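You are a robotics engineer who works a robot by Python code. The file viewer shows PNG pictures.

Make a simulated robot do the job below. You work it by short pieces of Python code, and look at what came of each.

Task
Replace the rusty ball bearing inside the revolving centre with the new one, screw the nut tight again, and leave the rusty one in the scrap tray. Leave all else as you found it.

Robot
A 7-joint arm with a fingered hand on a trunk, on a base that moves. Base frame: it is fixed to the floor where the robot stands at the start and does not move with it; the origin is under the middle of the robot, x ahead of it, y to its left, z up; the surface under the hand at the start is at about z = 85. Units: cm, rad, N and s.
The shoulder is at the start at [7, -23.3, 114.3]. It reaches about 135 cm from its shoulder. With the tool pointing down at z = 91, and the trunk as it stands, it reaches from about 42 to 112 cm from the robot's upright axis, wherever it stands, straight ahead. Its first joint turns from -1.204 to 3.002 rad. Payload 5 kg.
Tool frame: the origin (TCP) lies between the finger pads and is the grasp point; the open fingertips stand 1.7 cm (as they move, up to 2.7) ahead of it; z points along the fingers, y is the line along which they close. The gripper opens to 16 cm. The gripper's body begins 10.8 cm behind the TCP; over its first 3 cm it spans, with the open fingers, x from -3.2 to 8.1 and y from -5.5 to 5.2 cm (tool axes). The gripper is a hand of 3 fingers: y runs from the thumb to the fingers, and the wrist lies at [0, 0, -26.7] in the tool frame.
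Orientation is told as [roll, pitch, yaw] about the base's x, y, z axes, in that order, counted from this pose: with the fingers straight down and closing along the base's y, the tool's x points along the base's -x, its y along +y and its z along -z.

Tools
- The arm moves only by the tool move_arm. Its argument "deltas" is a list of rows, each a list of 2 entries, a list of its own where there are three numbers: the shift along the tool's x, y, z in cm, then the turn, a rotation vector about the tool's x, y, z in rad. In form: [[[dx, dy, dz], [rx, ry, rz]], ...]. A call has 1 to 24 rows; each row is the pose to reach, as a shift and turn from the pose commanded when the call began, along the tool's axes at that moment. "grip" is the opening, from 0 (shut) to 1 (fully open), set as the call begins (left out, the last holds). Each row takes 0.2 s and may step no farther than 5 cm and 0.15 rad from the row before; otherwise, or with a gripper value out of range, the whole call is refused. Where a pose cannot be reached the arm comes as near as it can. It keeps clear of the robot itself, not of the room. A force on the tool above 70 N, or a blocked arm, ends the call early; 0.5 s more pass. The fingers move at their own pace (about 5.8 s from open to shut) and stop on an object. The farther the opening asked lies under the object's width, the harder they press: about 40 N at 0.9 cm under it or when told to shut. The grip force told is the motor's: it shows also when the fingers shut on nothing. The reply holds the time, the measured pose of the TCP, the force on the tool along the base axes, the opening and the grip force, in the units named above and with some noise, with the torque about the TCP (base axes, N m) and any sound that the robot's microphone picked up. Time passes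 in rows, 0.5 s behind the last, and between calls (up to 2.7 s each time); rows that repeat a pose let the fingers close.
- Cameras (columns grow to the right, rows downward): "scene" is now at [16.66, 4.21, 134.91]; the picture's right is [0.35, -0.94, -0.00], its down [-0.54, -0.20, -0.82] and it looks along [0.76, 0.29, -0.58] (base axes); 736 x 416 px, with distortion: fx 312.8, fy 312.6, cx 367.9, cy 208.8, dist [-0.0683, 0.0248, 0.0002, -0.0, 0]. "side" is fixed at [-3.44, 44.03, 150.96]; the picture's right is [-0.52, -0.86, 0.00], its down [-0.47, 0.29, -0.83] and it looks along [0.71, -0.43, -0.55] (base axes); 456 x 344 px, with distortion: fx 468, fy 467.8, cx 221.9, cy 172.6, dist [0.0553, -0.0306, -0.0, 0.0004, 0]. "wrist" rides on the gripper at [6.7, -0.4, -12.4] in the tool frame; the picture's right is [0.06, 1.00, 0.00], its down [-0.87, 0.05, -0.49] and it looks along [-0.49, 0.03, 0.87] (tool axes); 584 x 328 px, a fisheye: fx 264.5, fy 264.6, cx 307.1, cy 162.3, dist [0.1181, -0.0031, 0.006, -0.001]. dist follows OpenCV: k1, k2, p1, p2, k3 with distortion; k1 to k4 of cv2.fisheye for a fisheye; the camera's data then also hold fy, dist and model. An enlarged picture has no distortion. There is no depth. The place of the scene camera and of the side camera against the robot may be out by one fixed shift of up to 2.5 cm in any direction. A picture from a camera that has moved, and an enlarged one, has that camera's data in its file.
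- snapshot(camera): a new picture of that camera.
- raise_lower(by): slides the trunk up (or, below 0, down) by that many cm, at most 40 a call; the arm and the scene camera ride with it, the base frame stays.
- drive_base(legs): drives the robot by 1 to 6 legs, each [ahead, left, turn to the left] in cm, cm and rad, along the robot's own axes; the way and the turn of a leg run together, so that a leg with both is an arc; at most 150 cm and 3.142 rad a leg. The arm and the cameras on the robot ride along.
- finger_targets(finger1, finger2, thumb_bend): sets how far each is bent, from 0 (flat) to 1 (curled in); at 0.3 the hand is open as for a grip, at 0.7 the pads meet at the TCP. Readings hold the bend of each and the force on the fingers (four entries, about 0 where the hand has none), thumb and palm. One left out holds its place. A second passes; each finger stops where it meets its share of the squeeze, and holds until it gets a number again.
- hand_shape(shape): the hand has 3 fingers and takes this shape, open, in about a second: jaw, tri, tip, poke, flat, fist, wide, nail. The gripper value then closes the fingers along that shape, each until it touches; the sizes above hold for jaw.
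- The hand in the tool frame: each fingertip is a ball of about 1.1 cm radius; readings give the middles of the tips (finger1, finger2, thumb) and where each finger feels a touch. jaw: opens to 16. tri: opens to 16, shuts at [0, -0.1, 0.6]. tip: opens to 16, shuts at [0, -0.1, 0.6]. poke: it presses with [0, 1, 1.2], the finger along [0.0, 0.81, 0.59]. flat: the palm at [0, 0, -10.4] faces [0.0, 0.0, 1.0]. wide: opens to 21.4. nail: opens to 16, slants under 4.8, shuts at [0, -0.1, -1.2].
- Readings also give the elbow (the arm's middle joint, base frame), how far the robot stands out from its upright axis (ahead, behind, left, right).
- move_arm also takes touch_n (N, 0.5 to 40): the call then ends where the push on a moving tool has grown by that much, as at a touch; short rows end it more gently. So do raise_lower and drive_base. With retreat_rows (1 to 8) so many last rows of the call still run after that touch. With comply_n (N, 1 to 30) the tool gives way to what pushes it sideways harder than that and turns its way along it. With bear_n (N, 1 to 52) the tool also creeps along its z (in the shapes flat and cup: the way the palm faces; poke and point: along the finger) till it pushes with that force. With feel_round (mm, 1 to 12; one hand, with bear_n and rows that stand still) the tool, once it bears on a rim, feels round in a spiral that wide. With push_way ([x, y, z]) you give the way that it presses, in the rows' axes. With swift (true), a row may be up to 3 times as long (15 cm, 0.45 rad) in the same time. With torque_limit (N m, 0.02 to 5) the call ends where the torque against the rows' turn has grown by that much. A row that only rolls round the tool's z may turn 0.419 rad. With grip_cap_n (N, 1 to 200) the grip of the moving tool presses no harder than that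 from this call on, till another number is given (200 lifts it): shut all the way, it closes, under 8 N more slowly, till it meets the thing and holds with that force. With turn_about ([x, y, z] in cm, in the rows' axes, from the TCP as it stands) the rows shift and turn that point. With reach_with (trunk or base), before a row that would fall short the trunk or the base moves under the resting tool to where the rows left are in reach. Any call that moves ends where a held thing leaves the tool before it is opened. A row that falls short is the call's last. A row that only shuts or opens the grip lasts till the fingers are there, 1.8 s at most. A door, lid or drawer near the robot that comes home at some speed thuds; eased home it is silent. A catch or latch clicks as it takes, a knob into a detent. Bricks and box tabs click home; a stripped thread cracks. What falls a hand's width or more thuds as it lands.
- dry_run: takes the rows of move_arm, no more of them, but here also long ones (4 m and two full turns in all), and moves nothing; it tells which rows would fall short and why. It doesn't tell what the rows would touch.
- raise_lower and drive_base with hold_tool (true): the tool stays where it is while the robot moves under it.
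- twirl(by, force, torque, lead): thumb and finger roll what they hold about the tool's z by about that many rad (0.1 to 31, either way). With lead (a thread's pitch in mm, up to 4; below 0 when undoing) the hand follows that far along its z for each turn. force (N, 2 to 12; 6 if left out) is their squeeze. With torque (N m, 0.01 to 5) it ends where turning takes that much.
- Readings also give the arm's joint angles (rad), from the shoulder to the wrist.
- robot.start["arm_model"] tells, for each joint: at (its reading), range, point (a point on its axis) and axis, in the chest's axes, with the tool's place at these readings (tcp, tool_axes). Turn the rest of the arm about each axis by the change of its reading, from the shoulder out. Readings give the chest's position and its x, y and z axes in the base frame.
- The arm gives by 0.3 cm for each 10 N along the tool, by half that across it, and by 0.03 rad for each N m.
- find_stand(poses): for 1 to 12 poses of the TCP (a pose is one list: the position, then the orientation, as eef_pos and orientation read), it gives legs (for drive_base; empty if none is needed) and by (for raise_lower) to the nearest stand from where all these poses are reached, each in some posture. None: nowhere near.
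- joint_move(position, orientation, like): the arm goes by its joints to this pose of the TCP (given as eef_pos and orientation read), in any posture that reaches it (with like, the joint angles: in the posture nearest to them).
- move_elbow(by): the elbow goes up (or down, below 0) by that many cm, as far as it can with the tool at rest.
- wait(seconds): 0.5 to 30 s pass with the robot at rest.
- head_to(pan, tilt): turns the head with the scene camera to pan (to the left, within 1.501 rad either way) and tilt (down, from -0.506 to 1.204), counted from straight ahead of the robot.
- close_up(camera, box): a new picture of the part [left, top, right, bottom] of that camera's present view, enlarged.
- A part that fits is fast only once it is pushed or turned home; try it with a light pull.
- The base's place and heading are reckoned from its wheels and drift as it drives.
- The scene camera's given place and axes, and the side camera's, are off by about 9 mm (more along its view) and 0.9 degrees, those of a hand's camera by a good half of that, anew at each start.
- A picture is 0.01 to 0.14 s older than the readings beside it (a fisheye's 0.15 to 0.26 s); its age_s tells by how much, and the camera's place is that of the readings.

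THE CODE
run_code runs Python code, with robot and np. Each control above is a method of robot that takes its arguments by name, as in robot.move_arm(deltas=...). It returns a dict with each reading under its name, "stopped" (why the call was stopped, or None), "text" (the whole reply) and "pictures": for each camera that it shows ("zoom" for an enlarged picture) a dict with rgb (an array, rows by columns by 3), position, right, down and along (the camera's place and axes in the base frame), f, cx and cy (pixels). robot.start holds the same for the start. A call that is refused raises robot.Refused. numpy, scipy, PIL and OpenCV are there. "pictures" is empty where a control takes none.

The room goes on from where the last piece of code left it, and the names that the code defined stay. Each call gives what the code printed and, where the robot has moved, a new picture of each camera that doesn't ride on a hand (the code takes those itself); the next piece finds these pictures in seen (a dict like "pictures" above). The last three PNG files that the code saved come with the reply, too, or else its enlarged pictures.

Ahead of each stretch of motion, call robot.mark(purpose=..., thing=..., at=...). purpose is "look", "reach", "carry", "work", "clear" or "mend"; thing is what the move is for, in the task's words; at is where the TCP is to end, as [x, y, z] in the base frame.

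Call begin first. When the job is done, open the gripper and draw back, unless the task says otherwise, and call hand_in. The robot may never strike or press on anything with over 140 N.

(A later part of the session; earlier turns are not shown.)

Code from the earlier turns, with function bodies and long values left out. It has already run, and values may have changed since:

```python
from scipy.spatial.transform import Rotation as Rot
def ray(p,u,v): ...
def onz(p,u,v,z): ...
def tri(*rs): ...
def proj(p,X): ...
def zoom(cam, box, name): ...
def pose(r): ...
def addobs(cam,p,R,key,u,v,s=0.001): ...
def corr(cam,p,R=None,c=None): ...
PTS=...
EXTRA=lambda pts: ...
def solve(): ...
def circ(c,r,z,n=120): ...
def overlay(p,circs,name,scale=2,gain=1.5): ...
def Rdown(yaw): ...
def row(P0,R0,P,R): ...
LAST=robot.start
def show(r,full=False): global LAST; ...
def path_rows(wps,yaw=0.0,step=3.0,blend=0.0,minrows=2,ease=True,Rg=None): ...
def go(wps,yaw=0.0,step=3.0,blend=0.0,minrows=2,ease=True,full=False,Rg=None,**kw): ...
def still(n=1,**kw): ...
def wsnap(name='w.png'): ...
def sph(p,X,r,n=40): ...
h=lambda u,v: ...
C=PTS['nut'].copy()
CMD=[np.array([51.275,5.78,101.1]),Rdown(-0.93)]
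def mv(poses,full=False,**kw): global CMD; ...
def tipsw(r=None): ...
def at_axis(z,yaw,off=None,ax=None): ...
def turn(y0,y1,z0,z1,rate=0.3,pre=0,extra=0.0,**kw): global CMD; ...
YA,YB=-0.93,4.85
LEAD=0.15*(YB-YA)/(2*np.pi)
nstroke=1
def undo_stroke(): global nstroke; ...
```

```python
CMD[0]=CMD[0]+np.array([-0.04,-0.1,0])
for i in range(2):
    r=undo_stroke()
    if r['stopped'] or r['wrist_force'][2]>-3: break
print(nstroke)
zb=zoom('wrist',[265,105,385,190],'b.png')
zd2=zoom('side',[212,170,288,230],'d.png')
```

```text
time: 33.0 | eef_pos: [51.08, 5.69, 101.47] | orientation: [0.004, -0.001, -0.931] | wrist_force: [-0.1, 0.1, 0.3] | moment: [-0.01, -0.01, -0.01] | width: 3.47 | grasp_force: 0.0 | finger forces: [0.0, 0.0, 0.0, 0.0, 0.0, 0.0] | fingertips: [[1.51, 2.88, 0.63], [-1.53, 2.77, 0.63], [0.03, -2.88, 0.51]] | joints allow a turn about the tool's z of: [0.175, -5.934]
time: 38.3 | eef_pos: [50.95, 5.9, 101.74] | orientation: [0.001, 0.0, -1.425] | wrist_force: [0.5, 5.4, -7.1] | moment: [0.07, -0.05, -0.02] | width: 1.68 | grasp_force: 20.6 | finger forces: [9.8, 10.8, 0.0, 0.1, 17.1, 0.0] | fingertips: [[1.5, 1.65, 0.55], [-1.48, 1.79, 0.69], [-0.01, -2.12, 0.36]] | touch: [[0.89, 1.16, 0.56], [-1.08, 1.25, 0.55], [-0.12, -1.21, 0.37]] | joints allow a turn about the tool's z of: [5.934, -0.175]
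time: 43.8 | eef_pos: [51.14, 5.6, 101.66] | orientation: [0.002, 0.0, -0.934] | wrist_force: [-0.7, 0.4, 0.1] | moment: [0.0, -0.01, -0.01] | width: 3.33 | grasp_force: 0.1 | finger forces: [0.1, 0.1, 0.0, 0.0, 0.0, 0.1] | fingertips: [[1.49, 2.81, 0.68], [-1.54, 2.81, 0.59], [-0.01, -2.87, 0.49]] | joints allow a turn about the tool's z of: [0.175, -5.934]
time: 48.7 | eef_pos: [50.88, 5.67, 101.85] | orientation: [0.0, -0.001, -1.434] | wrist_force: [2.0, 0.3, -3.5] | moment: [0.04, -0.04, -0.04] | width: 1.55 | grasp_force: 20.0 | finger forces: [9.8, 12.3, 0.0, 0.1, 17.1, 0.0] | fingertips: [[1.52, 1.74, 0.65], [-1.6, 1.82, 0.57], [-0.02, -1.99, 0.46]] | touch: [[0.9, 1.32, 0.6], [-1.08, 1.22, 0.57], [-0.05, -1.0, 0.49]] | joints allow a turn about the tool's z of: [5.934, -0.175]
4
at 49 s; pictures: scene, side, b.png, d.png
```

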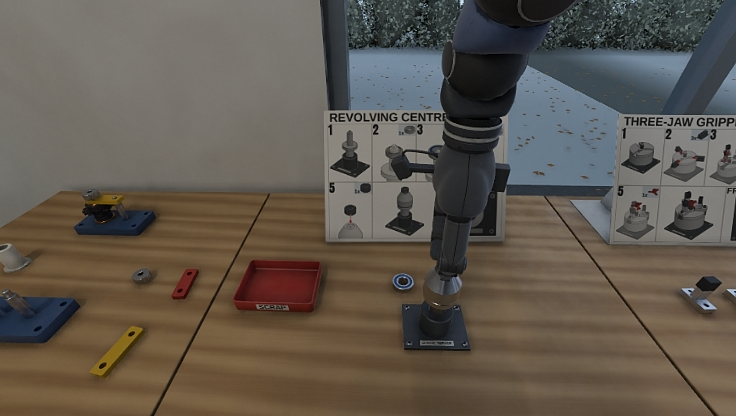

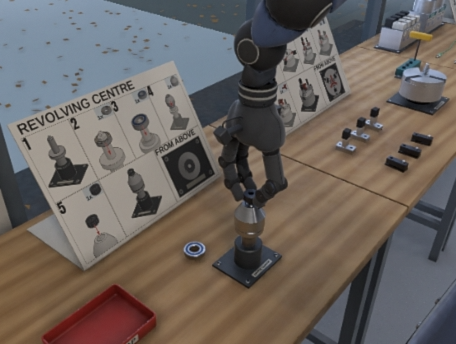

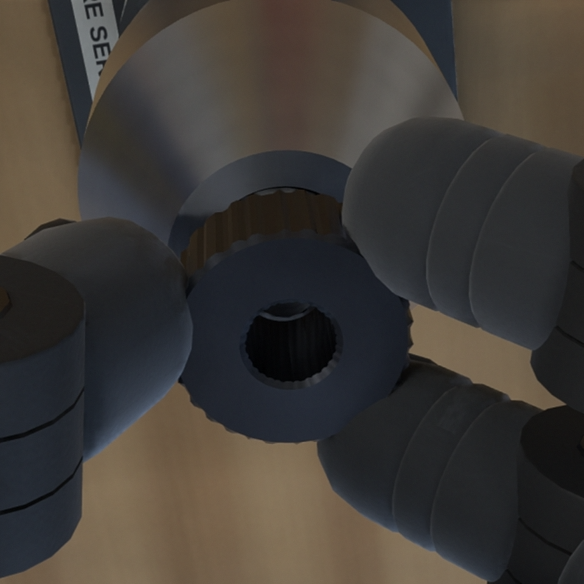

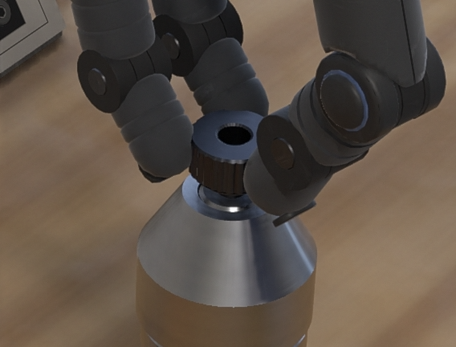

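```python
r=undo_stroke()
print(nstroke)
zb=zoom('wrist',[265,105,385,190],'b.png')
zd2=zoom('side',[212,170,288,230],'d.png')
```

```text
time: 53.7 | eef_pos: [51.17, 5.75, 101.86] | orientation: [0.004, 0.003, -0.936] | wrist_force: [0.6, 0.0, 0.2] | moment: [-0.03, 0.01, 0.03] | width: 3.25 | grasp_force: 0.1 | finger forces: [0.1, 0.0, 0.1, 0.0, 0.0, 0.0] | fingertips: [[1.49, 2.81, 0.73], [-1.45, 2.68, 0.61], [0.02, -2.81, 0.44]] | joints allow a turn about the tool's z of: [0.175, -5.934]
time: 58.5 | eef_pos: [50.99, 5.92, 102.28] | orientation: [-0.001, -0.001, -1.431] | wrist_force: [0.5, -0.4, 0.3] | moment: [-0.03, 0.02, -0.02] | width: 1.59 | grasp_force: 20.4 | finger forces: [8.8, 12.0, 0.1, 0.1, 18.8, 0.0] | fingertips: [[1.54, 1.59, 0.66], [-1.51, 1.86, 0.53], [-0.03, -1.91, 0.38]] | touch: [[0.88, 1.22, 0.55], [-1.12, 1.25, 0.53], [-0.16, -1.07, 0.5]] | joints allow a turn about the tool's z of: [5.934, -0.175]
5
at 59 s; pictures: scene, side, b.png, d.png
```

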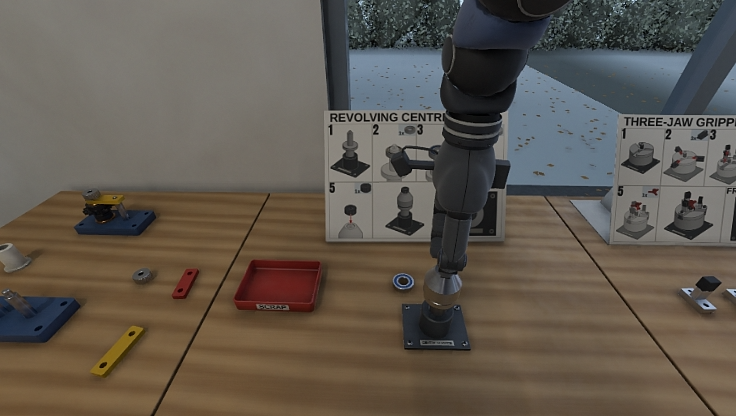

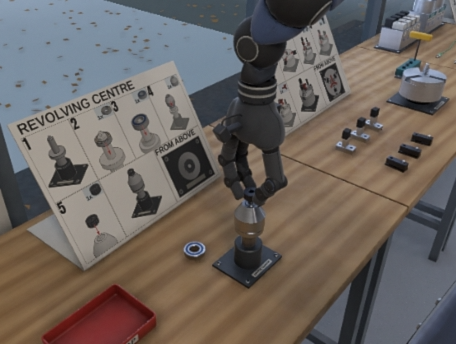

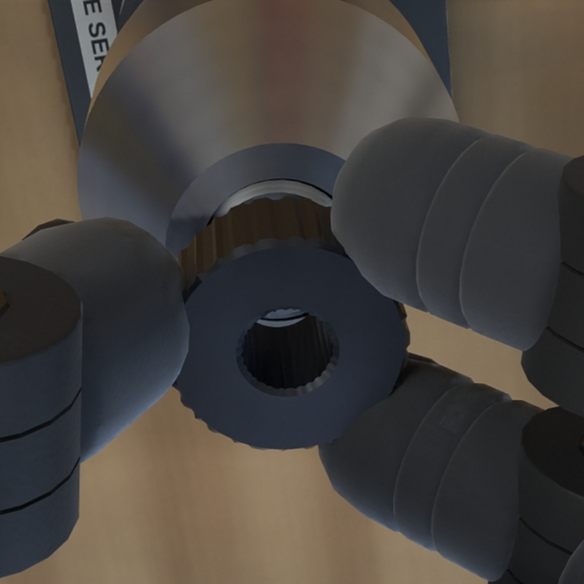

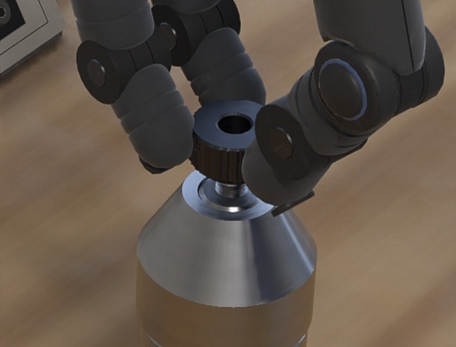

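```python
def path_poses(wps,Rg,step=3.0,blend=0.0,minrows=2,ease=True):
    P,R=CMD
    pts=[P]+[np.array(w,float) for w in wps]
    dense=[pts[0]]
    for i in range(1,len(pts)-1):
        a,b,c=pts[i-1],pts[i],pts[i+1]
        bl=blend[i-1] if isinstance(blend,(list,tuple)) else blend
        la,lc=np.linalg.norm(a-b),np.linalg.norm(c-b)
        p0=b+(a-b)/la*min(bl,la/2);p2=b+(c-b)/lc*min(bl,lc/2)
        for t in np.linspace(0,1,12): dense.append((1-t)**2*p0+2*t*(1-t)*b+t*t*p2)
    dense.append(pts[-1]);dense=np.array(dense)
    s=np.r_[0,np.cumsum(np.linalg.norm(np.diff(dense,axis=0),axis=1)+1e-9)]
    rv=Rot.from_matrix(R.T@Rg).as_rotvec()
    k=1.3 if ease else 1
    n=int(min(24,max(minrows,np.ceil(k*s[-1]/step),np.ceil(k*np.linalg.norm(rv)/.14))))
    t=np.arange(1,n+1)/n
    u=(.5*t+.5*(.5-.5*np.cos(np.pi*t))) if ease else t
    return [(np.array([np.interp(x*s[-1],s,dense[:,j]) for j in range(3)]),R@Rot.from_rotvec(rv*x).as_matrix()) for x in u]
def go(wps,Rg=None,step=3.0,blend=0.0,minrows=2,ease=True,pre=0,post=0,**kw):
    ps=path_poses(wps,CMD[1] if Rg is None else Rg,step,blend,minrows,ease)
    return mv([tuple(CMD)]*pre+ps+[ps[-1]]*post,**kw)
RP=Rdown(np.pi)
NP=np.array([45.5,18.7])
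wps=[[CMD[0][0],CMD[0][1],104.8],[NP[0],NP[1],103.5],[NP[0],NP[1],87.6]]
d=robot.dry_run(deltas=[row(*CMD,p,R) for p,R in path_poses(wps,RP,2.2,4)])['text'];print(d)
if d.startswith('every'):
    robot.mark(purpose='carry',thing='nut',at=[45.5,18.7,86.6])
    r=go(wps,RP,step=2.2,blend=4,full=True)
    if not r['stopped']:
        r=go([[NP[0],NP[1],86.3]],step=0.15,ease=False,touch_n=2.0)
zb=zoom('wrist',[265,105,385,190],'b.png')
zd2=zoom('side',[152,262,228,322],'d.png')
zc=zoom('scene',[300,290,410,352],'c.png')
```

```text
every row is in reach
fingertips at the last pose, as now bent (base frame): [[47.0, 17.1, 87.1], [44.0, 16.9, 87.1], [45.5, 20.7, 87.2]]
time: 62.8
eef_pos: [45.6, 18.77, 87.86]
orientation: [-0.007, 0.002, -3.141]
wrist_force: [-0.1, 0.4, -1.0]
moment: [-0.06, -0.01, 0.03]
width: 1.64
grasp_force: 20.1
shape: tip
bend: [0.67, 0.66, 0.65]
finger forces: [8.7, 12.4, 0.1, 0.0, 19.3, 0.1]
fingertips: [[1.54, 1.59, 0.66], [-1.51, 1.86, 0.53], [0.05, -2.02, 0.43]]
touch: [[0.82, 1.15, 0.58], [-1.08, 1.19, 0.58], [-0.11, -1.13, 0.48]]
joint angles: [2.238, -0.052, -1.939, 2.162, -0.873, 0.337, -0.93]
elbow: [51.79, -16.68, 148.12]
joints allow a turn about the tool's z of: [4.014, -2.094]
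trunk travel left (down, up): [-53.3, 40.7]
robot x, y, heading: [0.02, -0.25, 0.002]
stands out: [61.9, 28.0, 28.0, 30.7]
chest position: [0.44, -0.16, 114.39]
chest axes: [[1.0, 0.0, -0.0038], [0.0, 1.0, 0.001], [0.0038, -0.001, 1.0]]
head pan, tilt: [0.361, 0.614]
time: 64.9 | eef_pos: [45.47, 18.82, 86.81] | orientation: [-0.007, 0.002, -3.139] | wrist_force: [0.3, 0.2, 0.0] | moment: [0.0, 0.01, 0.03] | width: 1.65 | grasp_force: 19.9 | finger forces: [8.6, 13.4, 0.0, 0.0, 19.5, 0.1] | fingertips: [[1.54, 1.59, 0.66], [-1.51, 1.86, 0.53], [0.05, -2.02, 0.43]] | touch: [[0.96, 1.16, 0.58], [-1.09, 1.19, 0.54], [-0.09, -1.17, 0.48]] | joints allow a turn about the tool's z of: [4.014, -2.094] | stopped in row 8: the force on the tool changed by as much as was asked; the commanded pose now lies on the row's line, as far along as the tool got
at 65 s; pictures: scene, side, b.png, d.png, c.png
```

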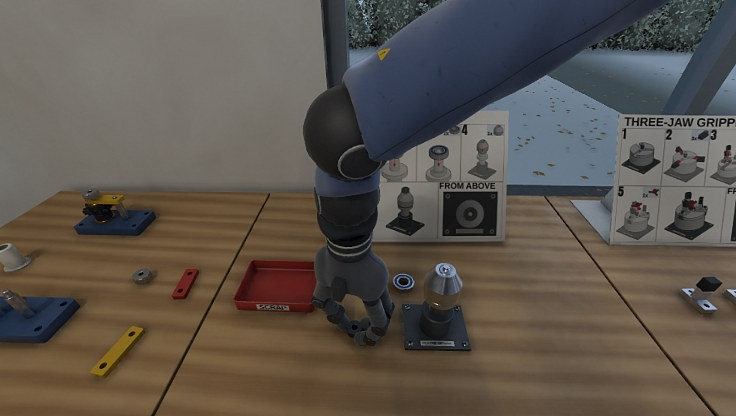

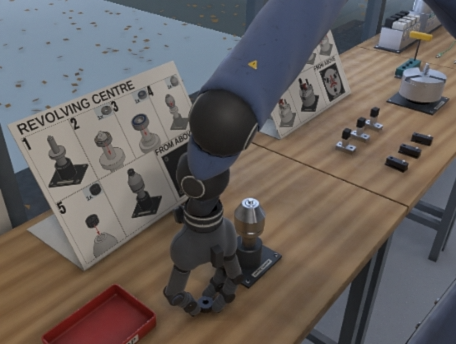

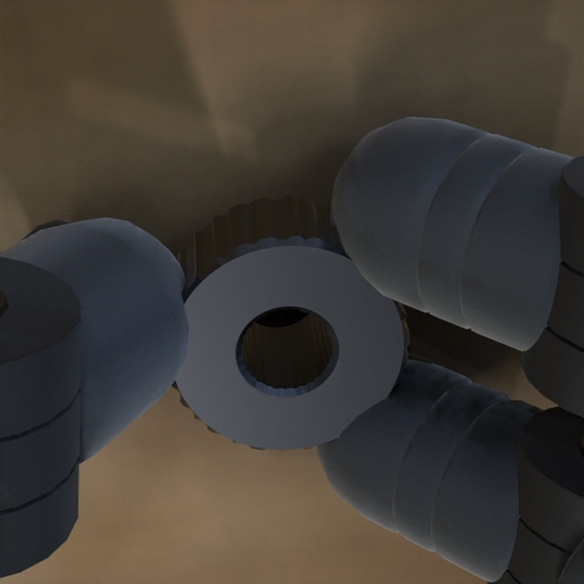

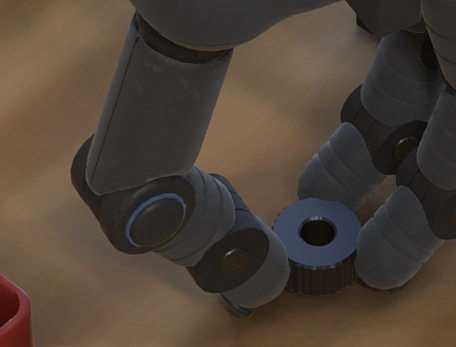

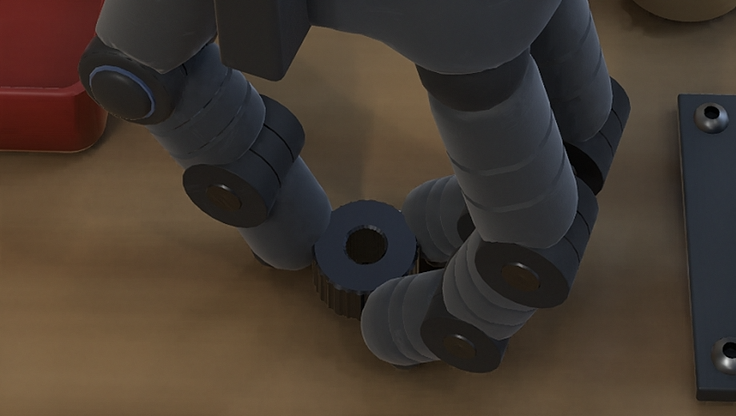

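```python
CMD=[np.array([NP[0],NP[1],86.8]),RP]
robot.mark(purpose='clear',thing='nut',at=[45.5,18.7,90])
r=mv([tuple(CMD)],grip=0.22)
robot.mark(purpose='reach',thing='cone of the revolving centre',at=[51.2,5.85,96.8])
r=go([[NP[0],NP[1],104.5],[51.22,5.85,104.5],[51.22,5.85,102]],step=2.4,blend=[5,1.2],grip=0.5)
P3,R3=pose(LAST)
zb=zoom('wrist',[245,70,405,190],'b.png')
zd2=zoom('side',[167,274,243,334],'d.png')
zc=zoom('scene',[300,300,410,362],'c.png')
```

```text
time: 66.4 | eef_pos: [45.47, 18.81, 86.86] | orientation: [-0.004, 0.003, -3.139] | wrist_force: [0.5, 0.6, 2.1] | mean force: [0.16, 0.16, 0.75] | moment: [-0.05, 0.02, 0.05] | width: 3.68 | grasp_force: 0.0 | finger forces: [0.0, 1.1, 0.1, 0.0, 0.1, 0.1] | fingertips: [[1.43, 2.77, 0.58], [-1.45, 3.15, 0.6], [-0.01, -3.04, 0.49]] | touch: [-, [-1.66, 3.09, 1.91], -] | joints allow a turn about the tool's z of: [4.014, -2.094]
time: 70.5 | eef_pos: [51.24, 5.75, 101.9] | orientation: [0.004, -0.003, -3.139] | wrist_force: [-0.7, 0.1, -0.2] | moment: [-0.01, 0.02, -0.04] | width: 7.97 | grasp_force: 0.1 | finger forces: [0.0, 0.0, 0.0, 0.1, 0.0, 0.0] | fingertips: [[1.49, 5.03, 0.55], [-1.53, 5.14, 0.57], [0.01, -5.2, 0.49]] | joints allow a turn about the tool's z of: [4.189, -1.92]
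at 70 s; pictures: scene, side, b.png, d.png, c.png
```

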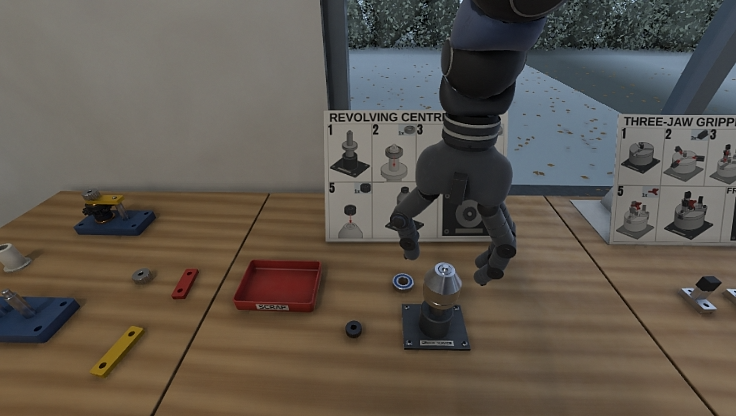

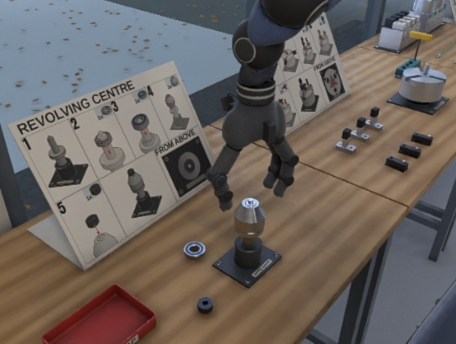

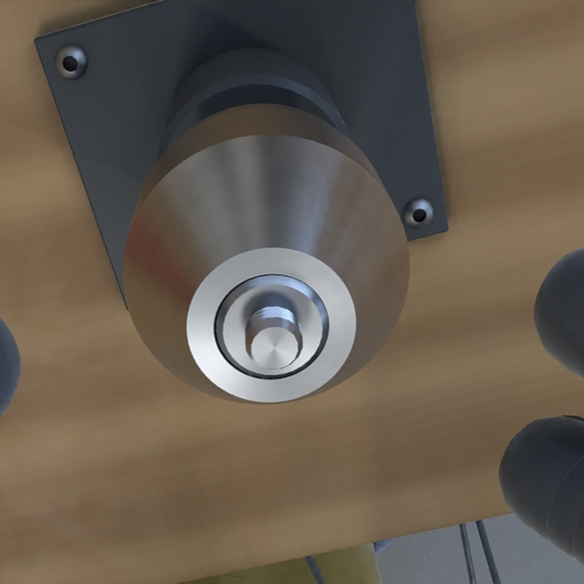

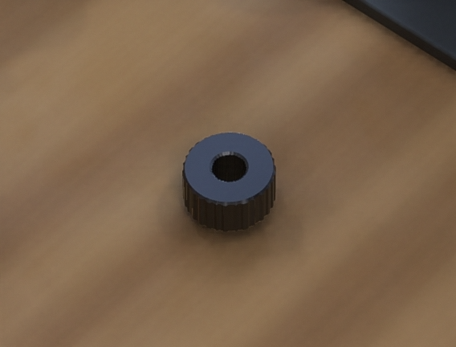

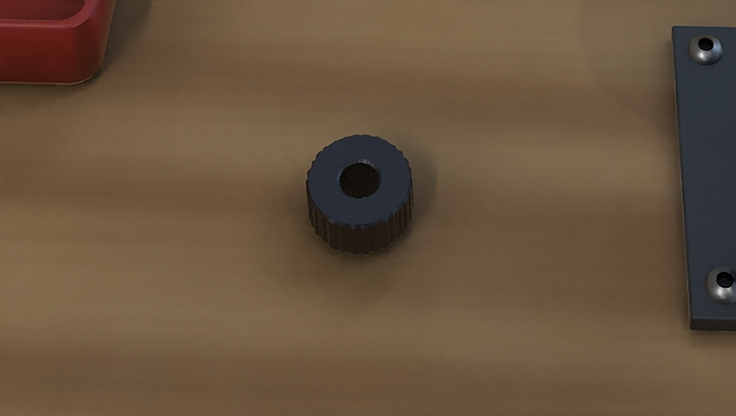

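```python
PTS['stud']=np.r_[C[:2],100.5];PTS['nut2']=np.array([45.5,18.7,86.5])
addobs('wrist',zb,R3,'stud',274.5,347.5,.0015);addobs('wrist',zb,R3,'s1',70,63.5,.0015);addobs('wrist',zb,R3,'s3',419,215,.0015)
addobs('side',zd2,None,'nut2',229.5,166,.0008);addobs('scene',zc,None,'nut2',360,179,.0008)
EXTRA=lambda pts:list((pts['stud']-pts['nut'])[:2]/.02)
s=solve()
r=go([[51.22,5.85,96.7]],step=1.6)
r=mv([tuple(CMD)]*2,grip=0.0,grip_cap_n=25)
print(tipsw())
Pc,Rc=pose(LAST)
zcone=zoom('wrist',[255,130,395,260],'b.png')
zd2=zoom('side',[212,185,288,245],'d.png')
zc=zoom('scene',[385,250,505,318],'c.png')
```

```text
cost 13.117325683436135 170 rad [1.012 1.159]
scene [ 0.063  0.857 -1.069  0.005  0.     0.   ]
side [-0.045  0.899 -0.375 -0.004  0.006  0.005]
wrist [ 0.036 -0.789  0.021  0.002 -0.003  0.   ]
nut [ 51.215   5.79  101.204] [0.034 0.018 0.063]
brg [58.679 13.584 86.22 ] [0.05  0.038 0.098]
s1 [53.137 11.297 85.941] [0.028 0.028 0.09 ]
s2 [46.3    8.994 85.939] [0.04  0.038 0.091]
s3 [49.273  0.306 85.936] [0.033 0.034 0.094]
s4 [56.097  2.554 85.949] [0.049 0.048 0.095]
stud [ 51.215   5.793 100.276] [0.039 0.021 0.133]
nut2 [45.302 18.588 86.716] [0.119 0.062 0.176]
time: 71.9 | eef_pos: [51.15, 6.05, 96.68] | orientation: [0.004, -0.003, -3.139] | wrist_force: [-0.7, -0.7, -0.1] | moment: [-0.02, 0.02, -0.01] | width: 7.97 | grasp_force: 0.1 | finger forces: [0.0, 0.0, 0.1, 0.0, 0.0, 0.0] | fingertips: [[1.49, 5.03, 0.55], [-1.53, 5.14, 0.57], [0.01, -5.2, 0.49]] | joints allow a turn about the tool's z of: [4.189, -1.92]
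time: 74.5 | eef_pos: [51.15, 6.05, 96.69] | orientation: [0.004, -0.003, -3.139] | wrist_force: [0.3, 3.0, -1.0] | mean force: [0.13, 0.46, 0.07] | moment: [-0.02, 0.02, 0.0] | width: 4.79 | grasp_force: 25.2 | finger forces: [10.9, 11.3, 0.1, 0.0, 23.9, 0.0] | fingertips: [[1.51, 3.48, 0.52], [-1.54, 3.4, 0.6], [0.05, -3.46, 0.57]] | touch: [[1.4, 2.74, 0.56], [-1.32, 2.61, 0.61], [0.03, -2.7, 0.51]] | joints allow a turn about the tool's z of: [4.189, -1.92]
[[52.667  2.572 96.179]
 [49.617  2.644 96.108]
 [51.189  9.508 96.106]]
at 75 s; pictures: scene, side, b.png, d.png, c.png
```

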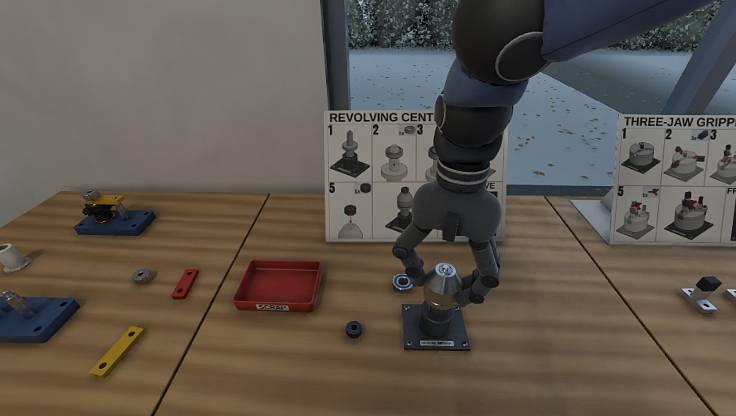

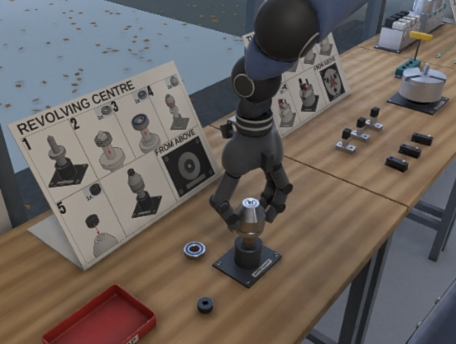

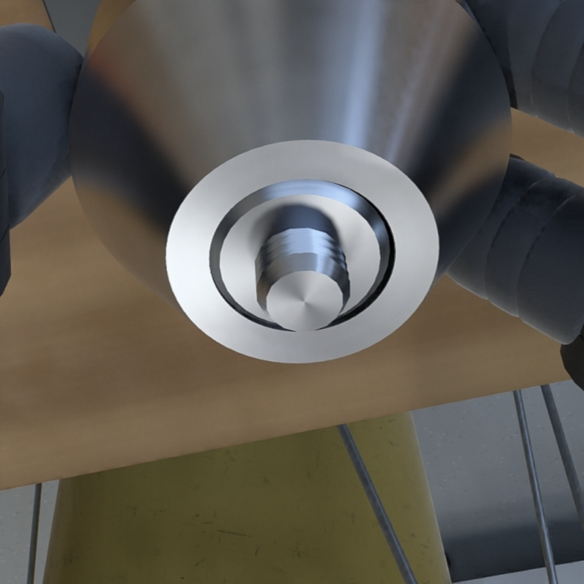

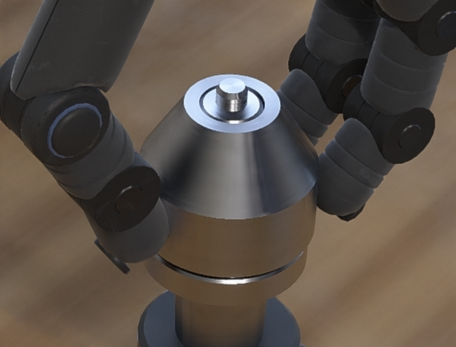

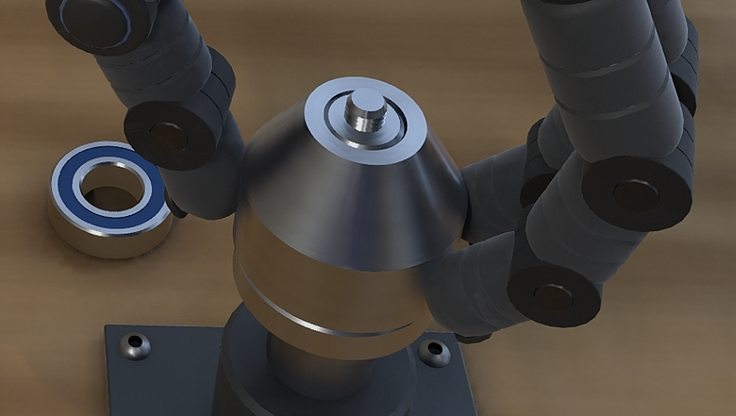

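```python
robot.mark(purpose='carry',thing='cone of the revolving centre',at=[58,-7,86.8])
r=go([[51.22,5.9,103.8]],step=0.9,touch_n=25)
P4,R4=pose(LAST)
zcone2=zoom('wrist',[255,130,395,260],'b.png')
zd2=zoom('side',[212,185,288,245],'d.png')
zc=zoom('scene',[385,245,505,313],'c.png')
```

```text
time: 78.6 | eef_pos: [51.18, 6.07, 103.74] | orientation: [0.002, -0.003, -3.139] | wrist_force: [-0.2, -0.7, -4.1] | moment: [0.01, 0.0, -0.01] | width: 4.79 | grasp_force: 25.0 | finger forces: [11.4, 11.8, 0.1, 0.1, 23.3, 0.0] | fingertips: [[1.51, 3.48, 0.52], [-1.54, 3.4, 0.6], [0.05, -3.46, 0.57]] | touch: [[1.33, 2.75, 0.67], [-1.3, 2.74, 0.62], [0.0, -2.62, 0.43]] | joints allow a turn about the tool's z of: [4.189, -1.92]
at 79 s; pictures: scene, side, b.png, d.png, c.png
```

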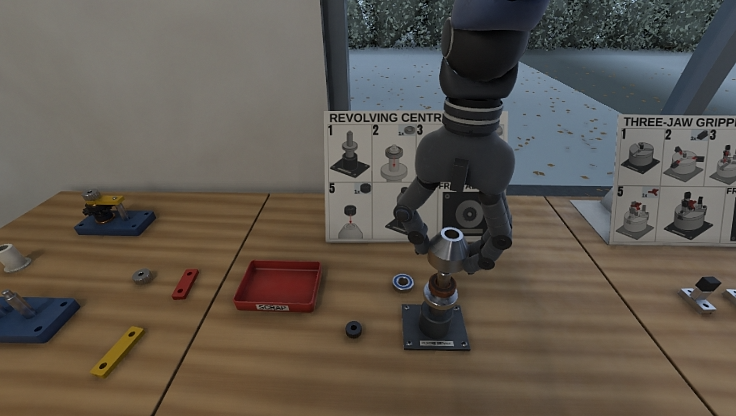

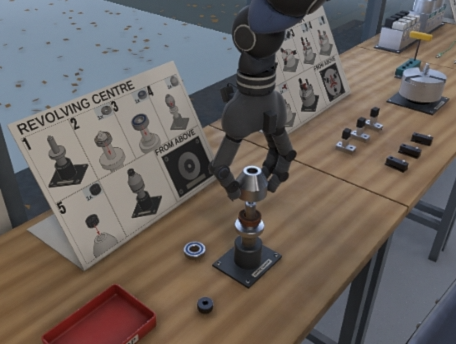

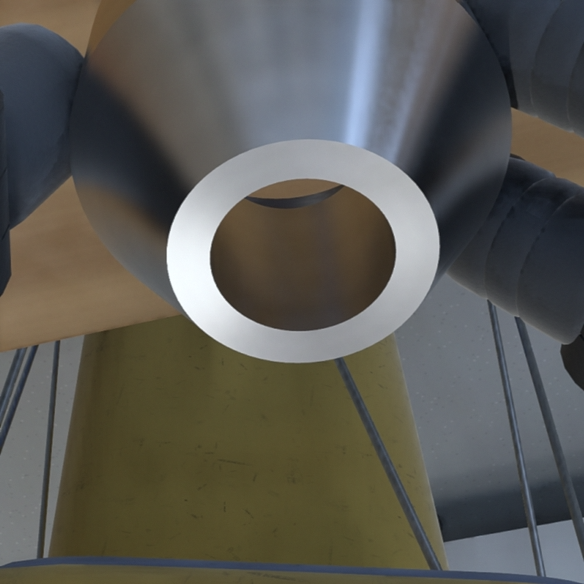

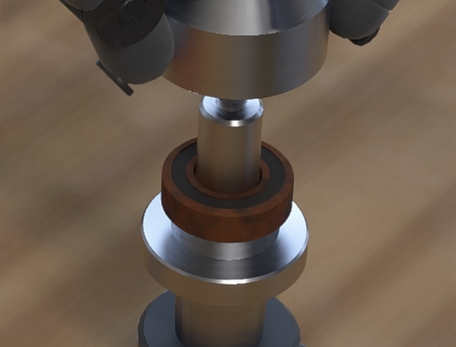

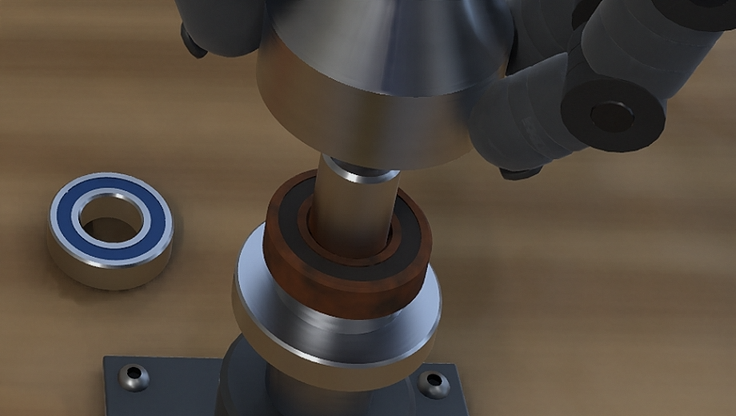

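```python
KP=np.array([58.5,-7.0])
wps=[[KP[0],KP[1],104.5],[KP[0],KP[1],87.6]]
d=robot.dry_run(deltas=[row(*CMD,p,R) for p,R in path_poses(wps,RP,2.2,5)])['text'];print(d)
if d.startswith('every'):
    r=go(wps,RP,step=2.2,blend=5,full=True)
    if not r['stopped']:
        r=go([[KP[0],KP[1],86.4]],step=0.15,ease=False,touch_n=2.0)
zb=zoom('wrist',[255,130,395,260],'b.png')
zd2=zoom('side',[212,185,288,245],'d.png')
zc=zoom('scene',[385,250,505,318],'c.png')
C=PTS['nut'].copy();B=PTS['brg'].copy()
cs2=[circ(C,2.05,96.9,60),circ(C,2.05,95.7,60),circ(C,2.7,94.7,60),circ(C,.97,99.5,30),circ(C,.38,100.4,20)]
overlay(corr('side',zd2),cs2,'d.png');overlay(corr('scene',zc),cs2,'c.png')
```

```text
every row is in reach
fingertips at the last pose, as now bent (base frame): [[59.9, -10.5, 87.0], [56.9, -10.4, 87.0], [58.5, -3.5, 87.1]]
time: 82.7
eef_pos: [58.5, -7.0, 87.63]
orientation: [0.002, -0.003, -3.139]
wrist_force: [-0.2, 0.2, -4.0]
moment: [0.02, -0.01, 0.01]
width: 4.79
grasp_force: 24.6
shape: tip
bend: [0.58, 0.58, 0.58]
finger forces: [11.5, 11.7, 0.0, 0.0, 23.3, 0.0]
fingertips: [[1.51, 3.48, 0.52], [-1.54, 3.4, 0.6], [0.05, -3.46, 0.57]]
touch: [[1.24, 2.71, 0.66], [-1.28, 2.7, 0.6], [0.01, -2.54, 0.44]]
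joint angles: [2.255, 0.407, -2.199, 2.227, -0.955, 0.311, -1.428]
elbow: [48.88, -42.78, 145.79]
joints allow a turn about the tool's z of: [4.363, -1.571]
trunk travel left (down, up): [-53.4, 40.6]
robot x, y, heading: [0.02, -0.25, 0.002]
stands out: [67.5, 28.0, 28.0, 52.5]
chest position: [0.43, -0.37, 114.13]
chest axes: [[1.0, 0.0, -0.0045], [0.0, 1.0, 0.0029], [0.0045, -0.0029, 1.0]]
head pan, tilt: [0.361, 0.614]
time: 84.8 | eef_pos: [58.46, -6.96, 86.83] | orientation: [0.002, -0.003, -3.139] | wrist_force: [-0.4, 0.9, -2.2] | moment: [0.01, 0.02, 0.03] | width: 4.79 | grasp_force: 24.6 | finger forces: [11.5, 11.7, 0.0, 0.0, 23.4, 0.0] | fingertips: [[1.51, 3.48, 0.52], [-1.54, 3.4, 0.6], [0.05, -3.46, 0.57]] | touch: [[1.31, 2.71, 0.63], [-1.3, 2.65, 0.62], [-0.03, -2.59, 0.49]] | joints allow a turn about the tool's z of: [4.363, -1.571] | stopped in row 8: the force on the tool changed by as much as was asked; the commanded pose now lies on the row's line, as far along as the tool got
at 85 s; pictures: scene, side, b.png, d.png, c.png
```

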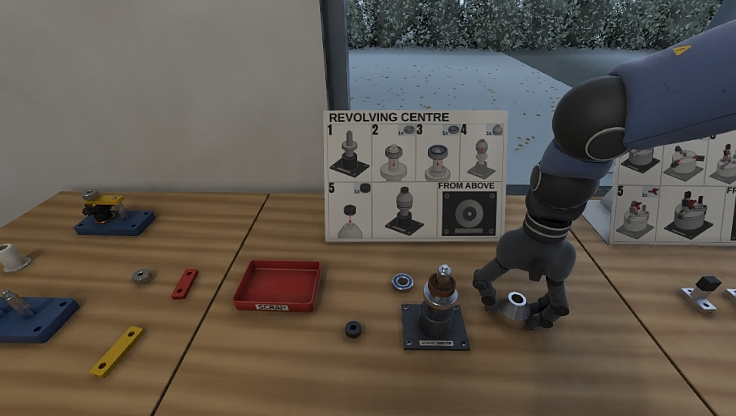

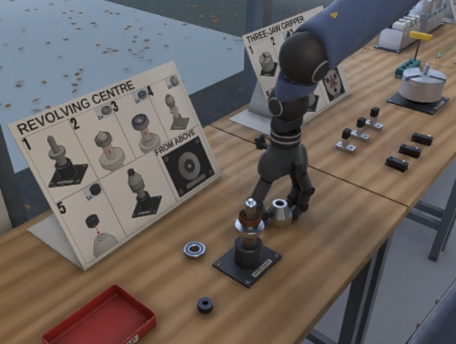

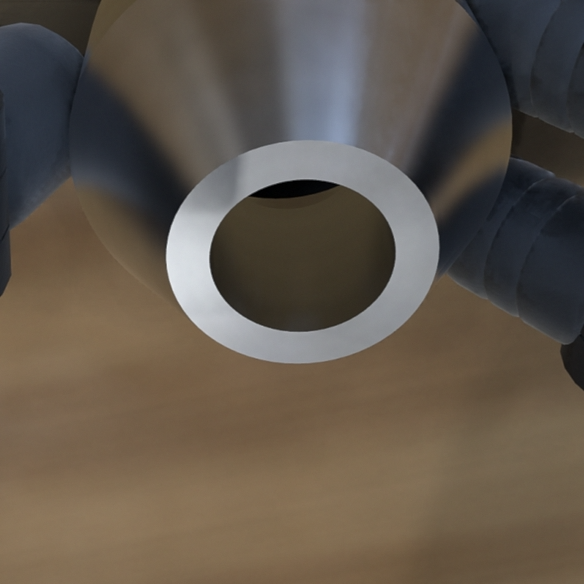

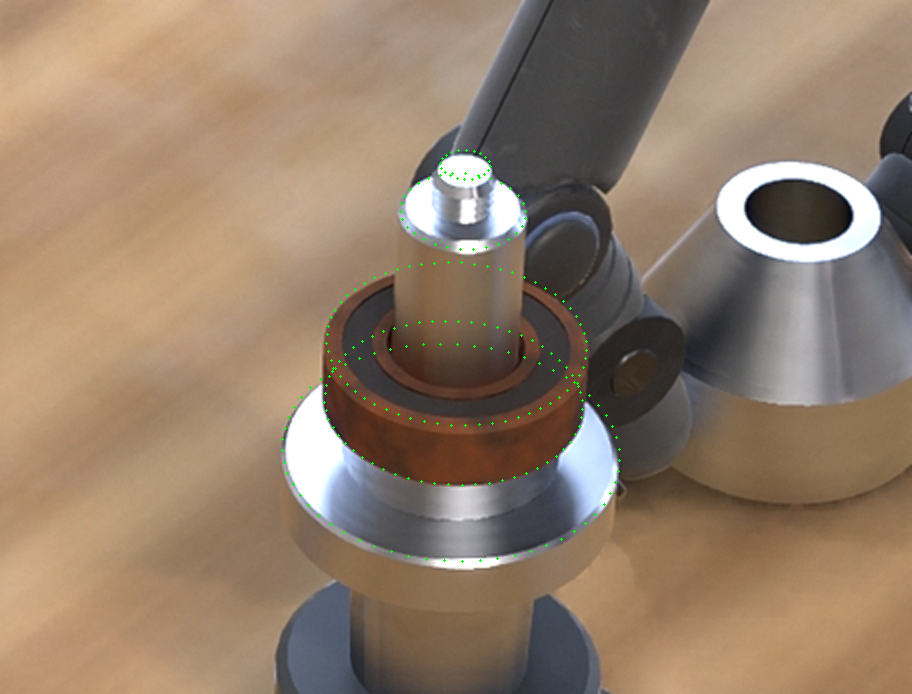

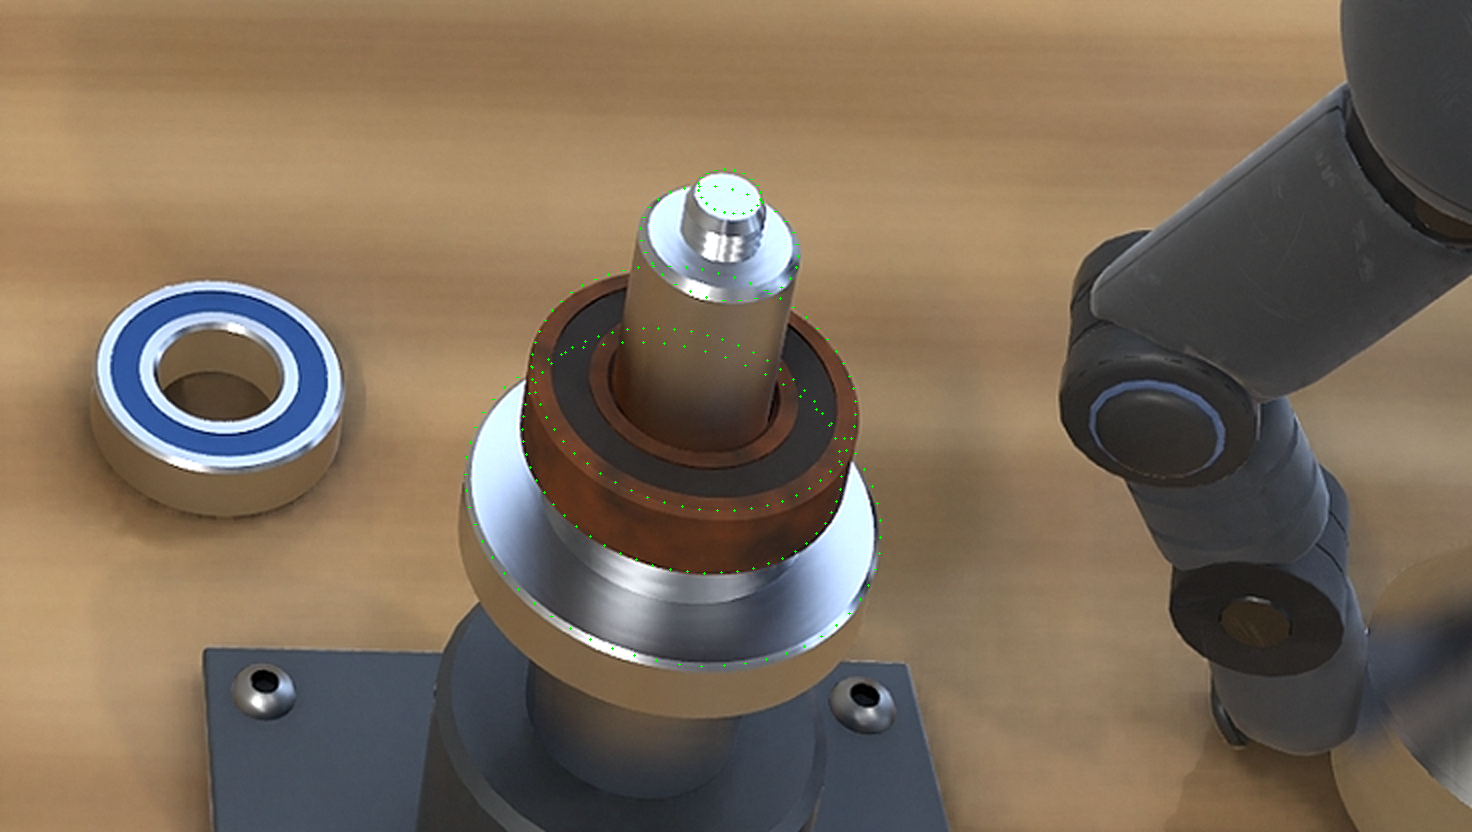

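```python
CMD=[np.array([KP[0],KP[1],86.85]),RP]
robot.mark(purpose='clear',thing='cone of the revolving centre',at=[58.5,-7,93])
r=mv([tuple(CMD)],grip=0.42)
robot.mark(purpose='reach',thing='rusty ball bearing',at=[51.25,5.85,96.88])
r=go([[KP[0],KP[1],104.5],[51.25,5.85,104.5],[51.25,5.85,96.88]],step=2.2,blend=[5,2],grip=0.37)
if not r['stopped']:
    r=mv([tuple(CMD)]*2,grip=0.0,grip_cap_n=20)
print(tipsw())
Pr,Rr=pose(LAST)
zrust=zoom('wrist',[255,105,395,235],'b.png')
zd2=zoom('side',[212,185,288,245],'d.png')
zc=zoom('scene',[385,250,505,318],'c.png')
```

```text
time: 86.3 | eef_pos: [58.37, -6.88, 86.93] | orientation: [0.004, -0.001, -3.139] | wrist_force: [-0.4, 0.8, 1.7] | mean force: [-0.13, -0.46, 0.39] | moment: [-0.03, -0.01, 0.04] | width: 6.97 | grasp_force: 0.1 | finger forces: [0.6, 0.0, 0.0, 0.0, 0.0, 0.1] | fingertips: [[1.46, 4.62, 0.59], [-1.51, 4.74, 0.54], [0.01, -4.51, 0.54]] | touch: [[1.71, 4.67, 1.97], -, -] | joints allow a turn about the tool's z of: [4.363, -1.571]
time: 91.4 | eef_pos: [51.13, 5.93, 96.86] | orientation: [0.001, 0.0, -3.139] | wrist_force: [0.6, 0.3, -0.9] | moment: [0.01, 0.06, 0.03] | width: 5.94 | grasp_force: 0.1 | finger forces: [0.0, 0.0, 0.0, 0.0, 0.0, 0.0] | fingertips: [[1.56, 3.94, 0.66], [-1.5, 4.13, 0.56], [0.0, -4.0, 0.49]] | joints allow a turn about the tool's z of: [4.189, -1.92]
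time: 93.1 | eef_pos: [51.13, 5.96, 96.86] | orientation: [0.001, 0.0, -3.139] | wrist_force: [1.5, 1.0, -0.6] | mean force: [0.14, 0.18, 0.03] | moment: [0.02, 0.04, 0.03] | width: 3.44 | grasp_force: 19.6 | finger forces: [8.4, 8.9, 0.0, 0.0, 17.3, 0.1] | fingertips: [[1.49, 2.71, 0.61], [-1.52, 2.68, 0.56], [-0.01, -2.74, 0.41]] | touch: [[1.0, 2.1, 0.61], [-1.21, 1.95, 0.61], [0.21, -1.79, 0.38]] | joints allow a turn about the tool's z of: [4.189, -1.92]
[[52.627  3.253 96.253]
 [49.617  3.276 96.303]
 [51.113  8.7   96.447]]
at 93 s; pictures: scene, side, b.png, d.png, c.png
```

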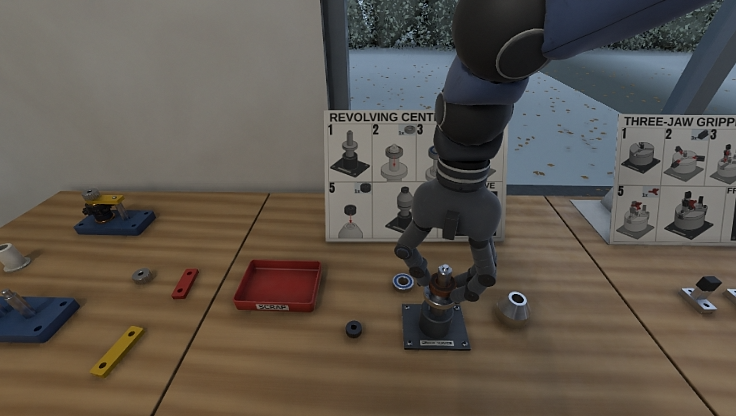

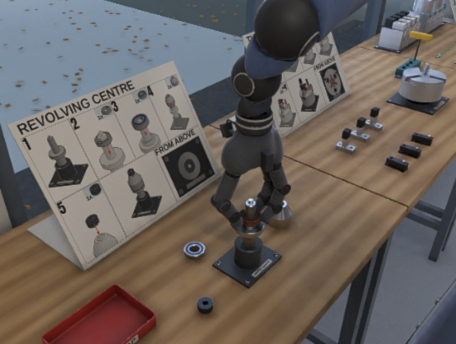

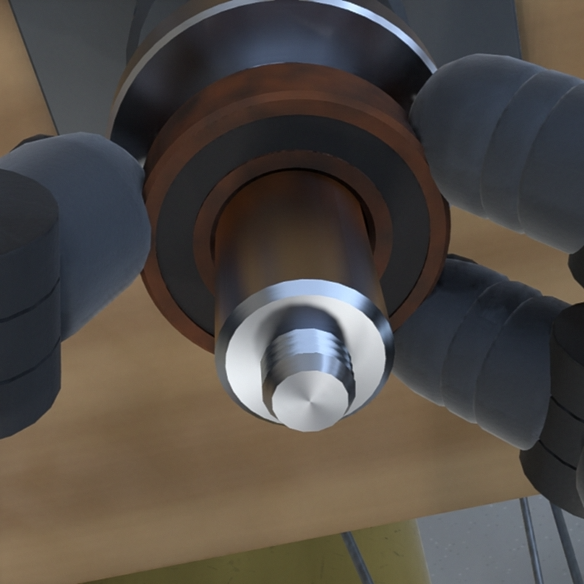

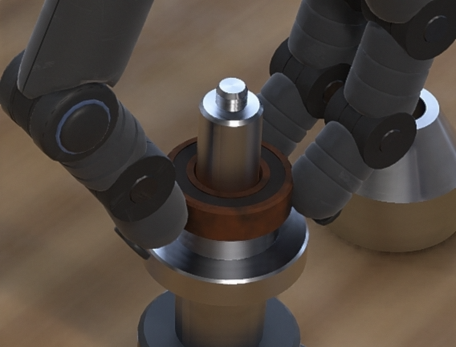

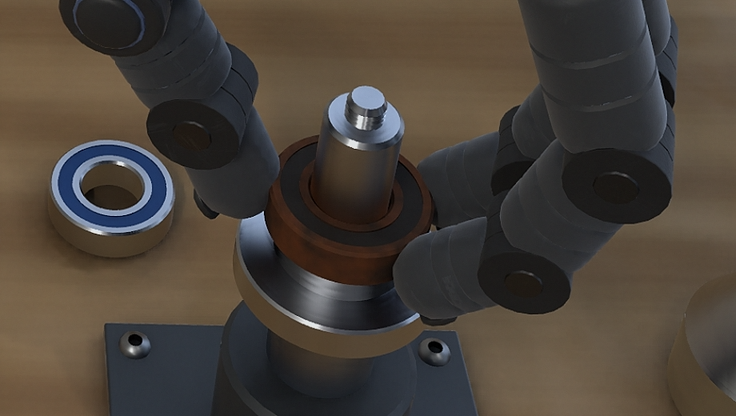

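```python
robot.mark(purpose='carry',thing='rusty ball bearing',at=[49.3,35.9,87.2])
r=go([[51.25,5.85,103.2]],step=0.9,touch_n=20)
P5,R5=pose(LAST)
zrust2=zoom('wrist',[255,105,395,235],'b.png')
zd2=zoom('side',[212,180,288,240],'d.png')
zc=zoom('scene',[385,245,505,313],'c.png')
```

```text
time: 96.3 | eef_pos: [51.35, 5.89, 103.06] | orientation: [0.001, 0.0, -3.139] | wrist_force: [-0.3, -1.3, -0.5] | moment: [0.01, -0.02, -0.02] | width: 3.38 | grasp_force: 20.1 | finger forces: [9.6, 10.2, 0.0, 0.1, 17.7, 0.0] | fingertips: [[1.49, 2.71, 0.61], [-1.52, 2.68, 0.56], [-0.01, -2.74, 0.41]] | touch: [[1.0, 2.09, 0.63], [-1.18, 2.05, 0.62], [0.19, -1.83, 0.34]] | joints allow a turn about the tool's z of: [4.189, -1.92]
at 96 s; pictures: scene, side, b.png, d.png, c.png
```

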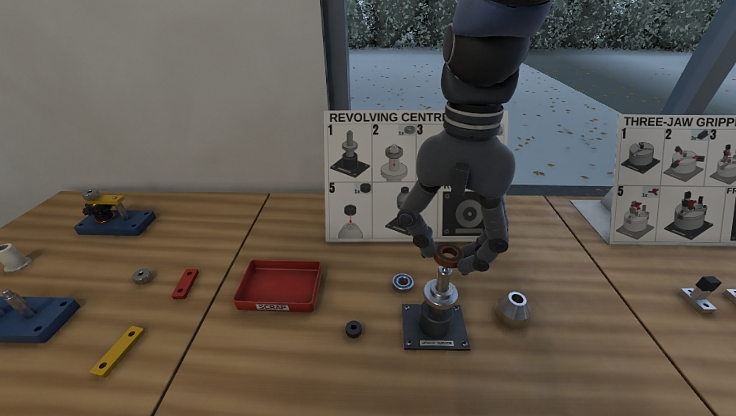

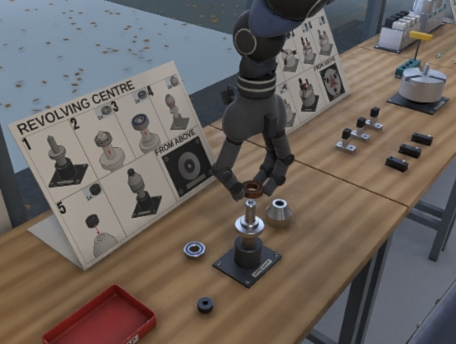

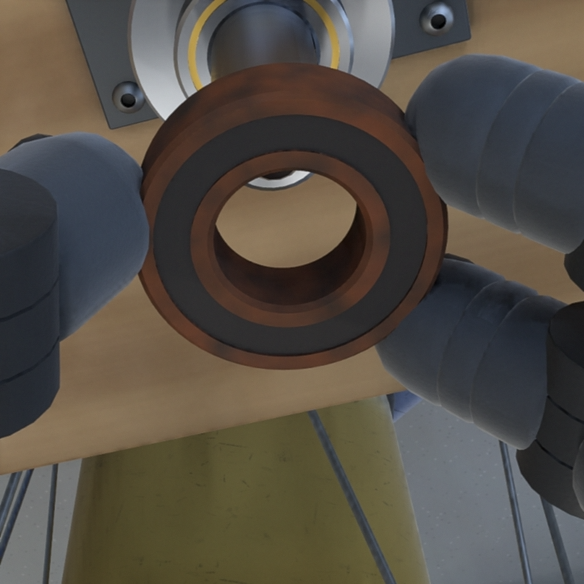

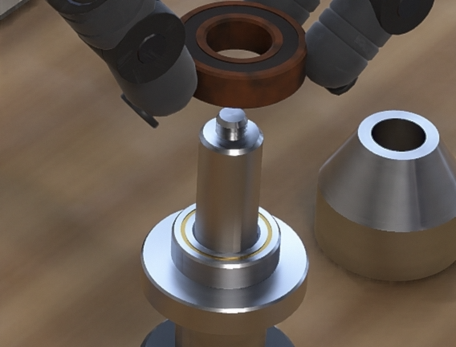

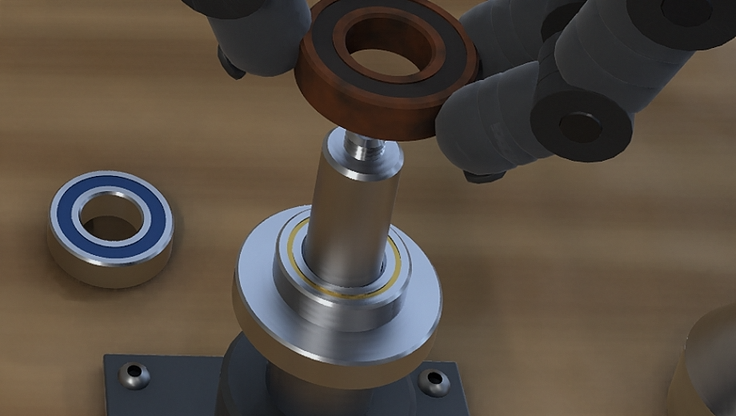

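```python
TP=np.array([49.35,36.0]);RT=Rdown(np.pi+0.33)
wps=[[TP[0],TP[1],103.5],[TP[0],TP[1],87.9]]
d=robot.dry_run(deltas=[row(*CMD,p,R) for p,R in path_poses(wps,RT,2.6,8)])['text'];print(d)
if d.startswith('every'):
    r=go(wps,RT,step=2.6,blend=8)
    if not r['stopped']:
        r=go([[TP[0],TP[1],86.8]],step=0.15,ease=False,touch_n=2.0)
w=wsnap()
zc=zoom('scene',[215,245,345,325],'c.png')
```

```text
every row is in reach
fingertips at the last pose, as now bent (base frame): [[51.7, 33.9, 87.3], [48.8, 33.0, 87.3], [48.5, 38.6, 87.5]]
time: 101.6 | eef_pos: [49.21, 35.98, 87.73] | orientation: [0.0, 0.0, -2.816] | wrist_force: [0.1, -0.1, -0.2] | moment: [0.02, 0.02, 0.02] | width: 3.38 | grasp_force: 20.4 | finger forces: [9.3, 10.1, 0.1, 0.1, 17.6, 0.1] | fingertips: [[1.49, 2.71, 0.61], [-1.52, 2.68, 0.56], [-0.01, -2.74, 0.41]] | touch: [[1.0, 2.07, 0.56], [-1.19, 1.95, 0.61], [0.16, -1.86, 0.39]] | joints allow a turn about the tool's z of: [4.363, -0.175]
time: 103.5 | eef_pos: [49.32, 35.99, 87.24] | orientation: [0.001, 0.0, -2.816] | wrist_force: [0.3, 0.8, 0.4] | moment: [-0.01, -0.01, 0.0] | width: 3.37 | grasp_force: 19.6 | finger forces: [11.0, 10.0, 0.0, 0.1, 17.9, 0.0] | fingertips: [[1.49, 2.71, 0.61], [-1.52, 2.68, 0.56], [-0.01, -2.74, 0.41]] | touch: [[1.13, 2.11, 0.74], [-1.23, 1.91, 0.56], [0.23, -1.92, 0.45]] | joints allow a turn about the tool's z of: [4.363, -0.175] | stopped in row 7: the force on the tool changed by as much as was asked; the commanded pose now lies on the row's line, as far along as the tool got
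at 104 s; pictures: scene, side, w.png, c.png
```

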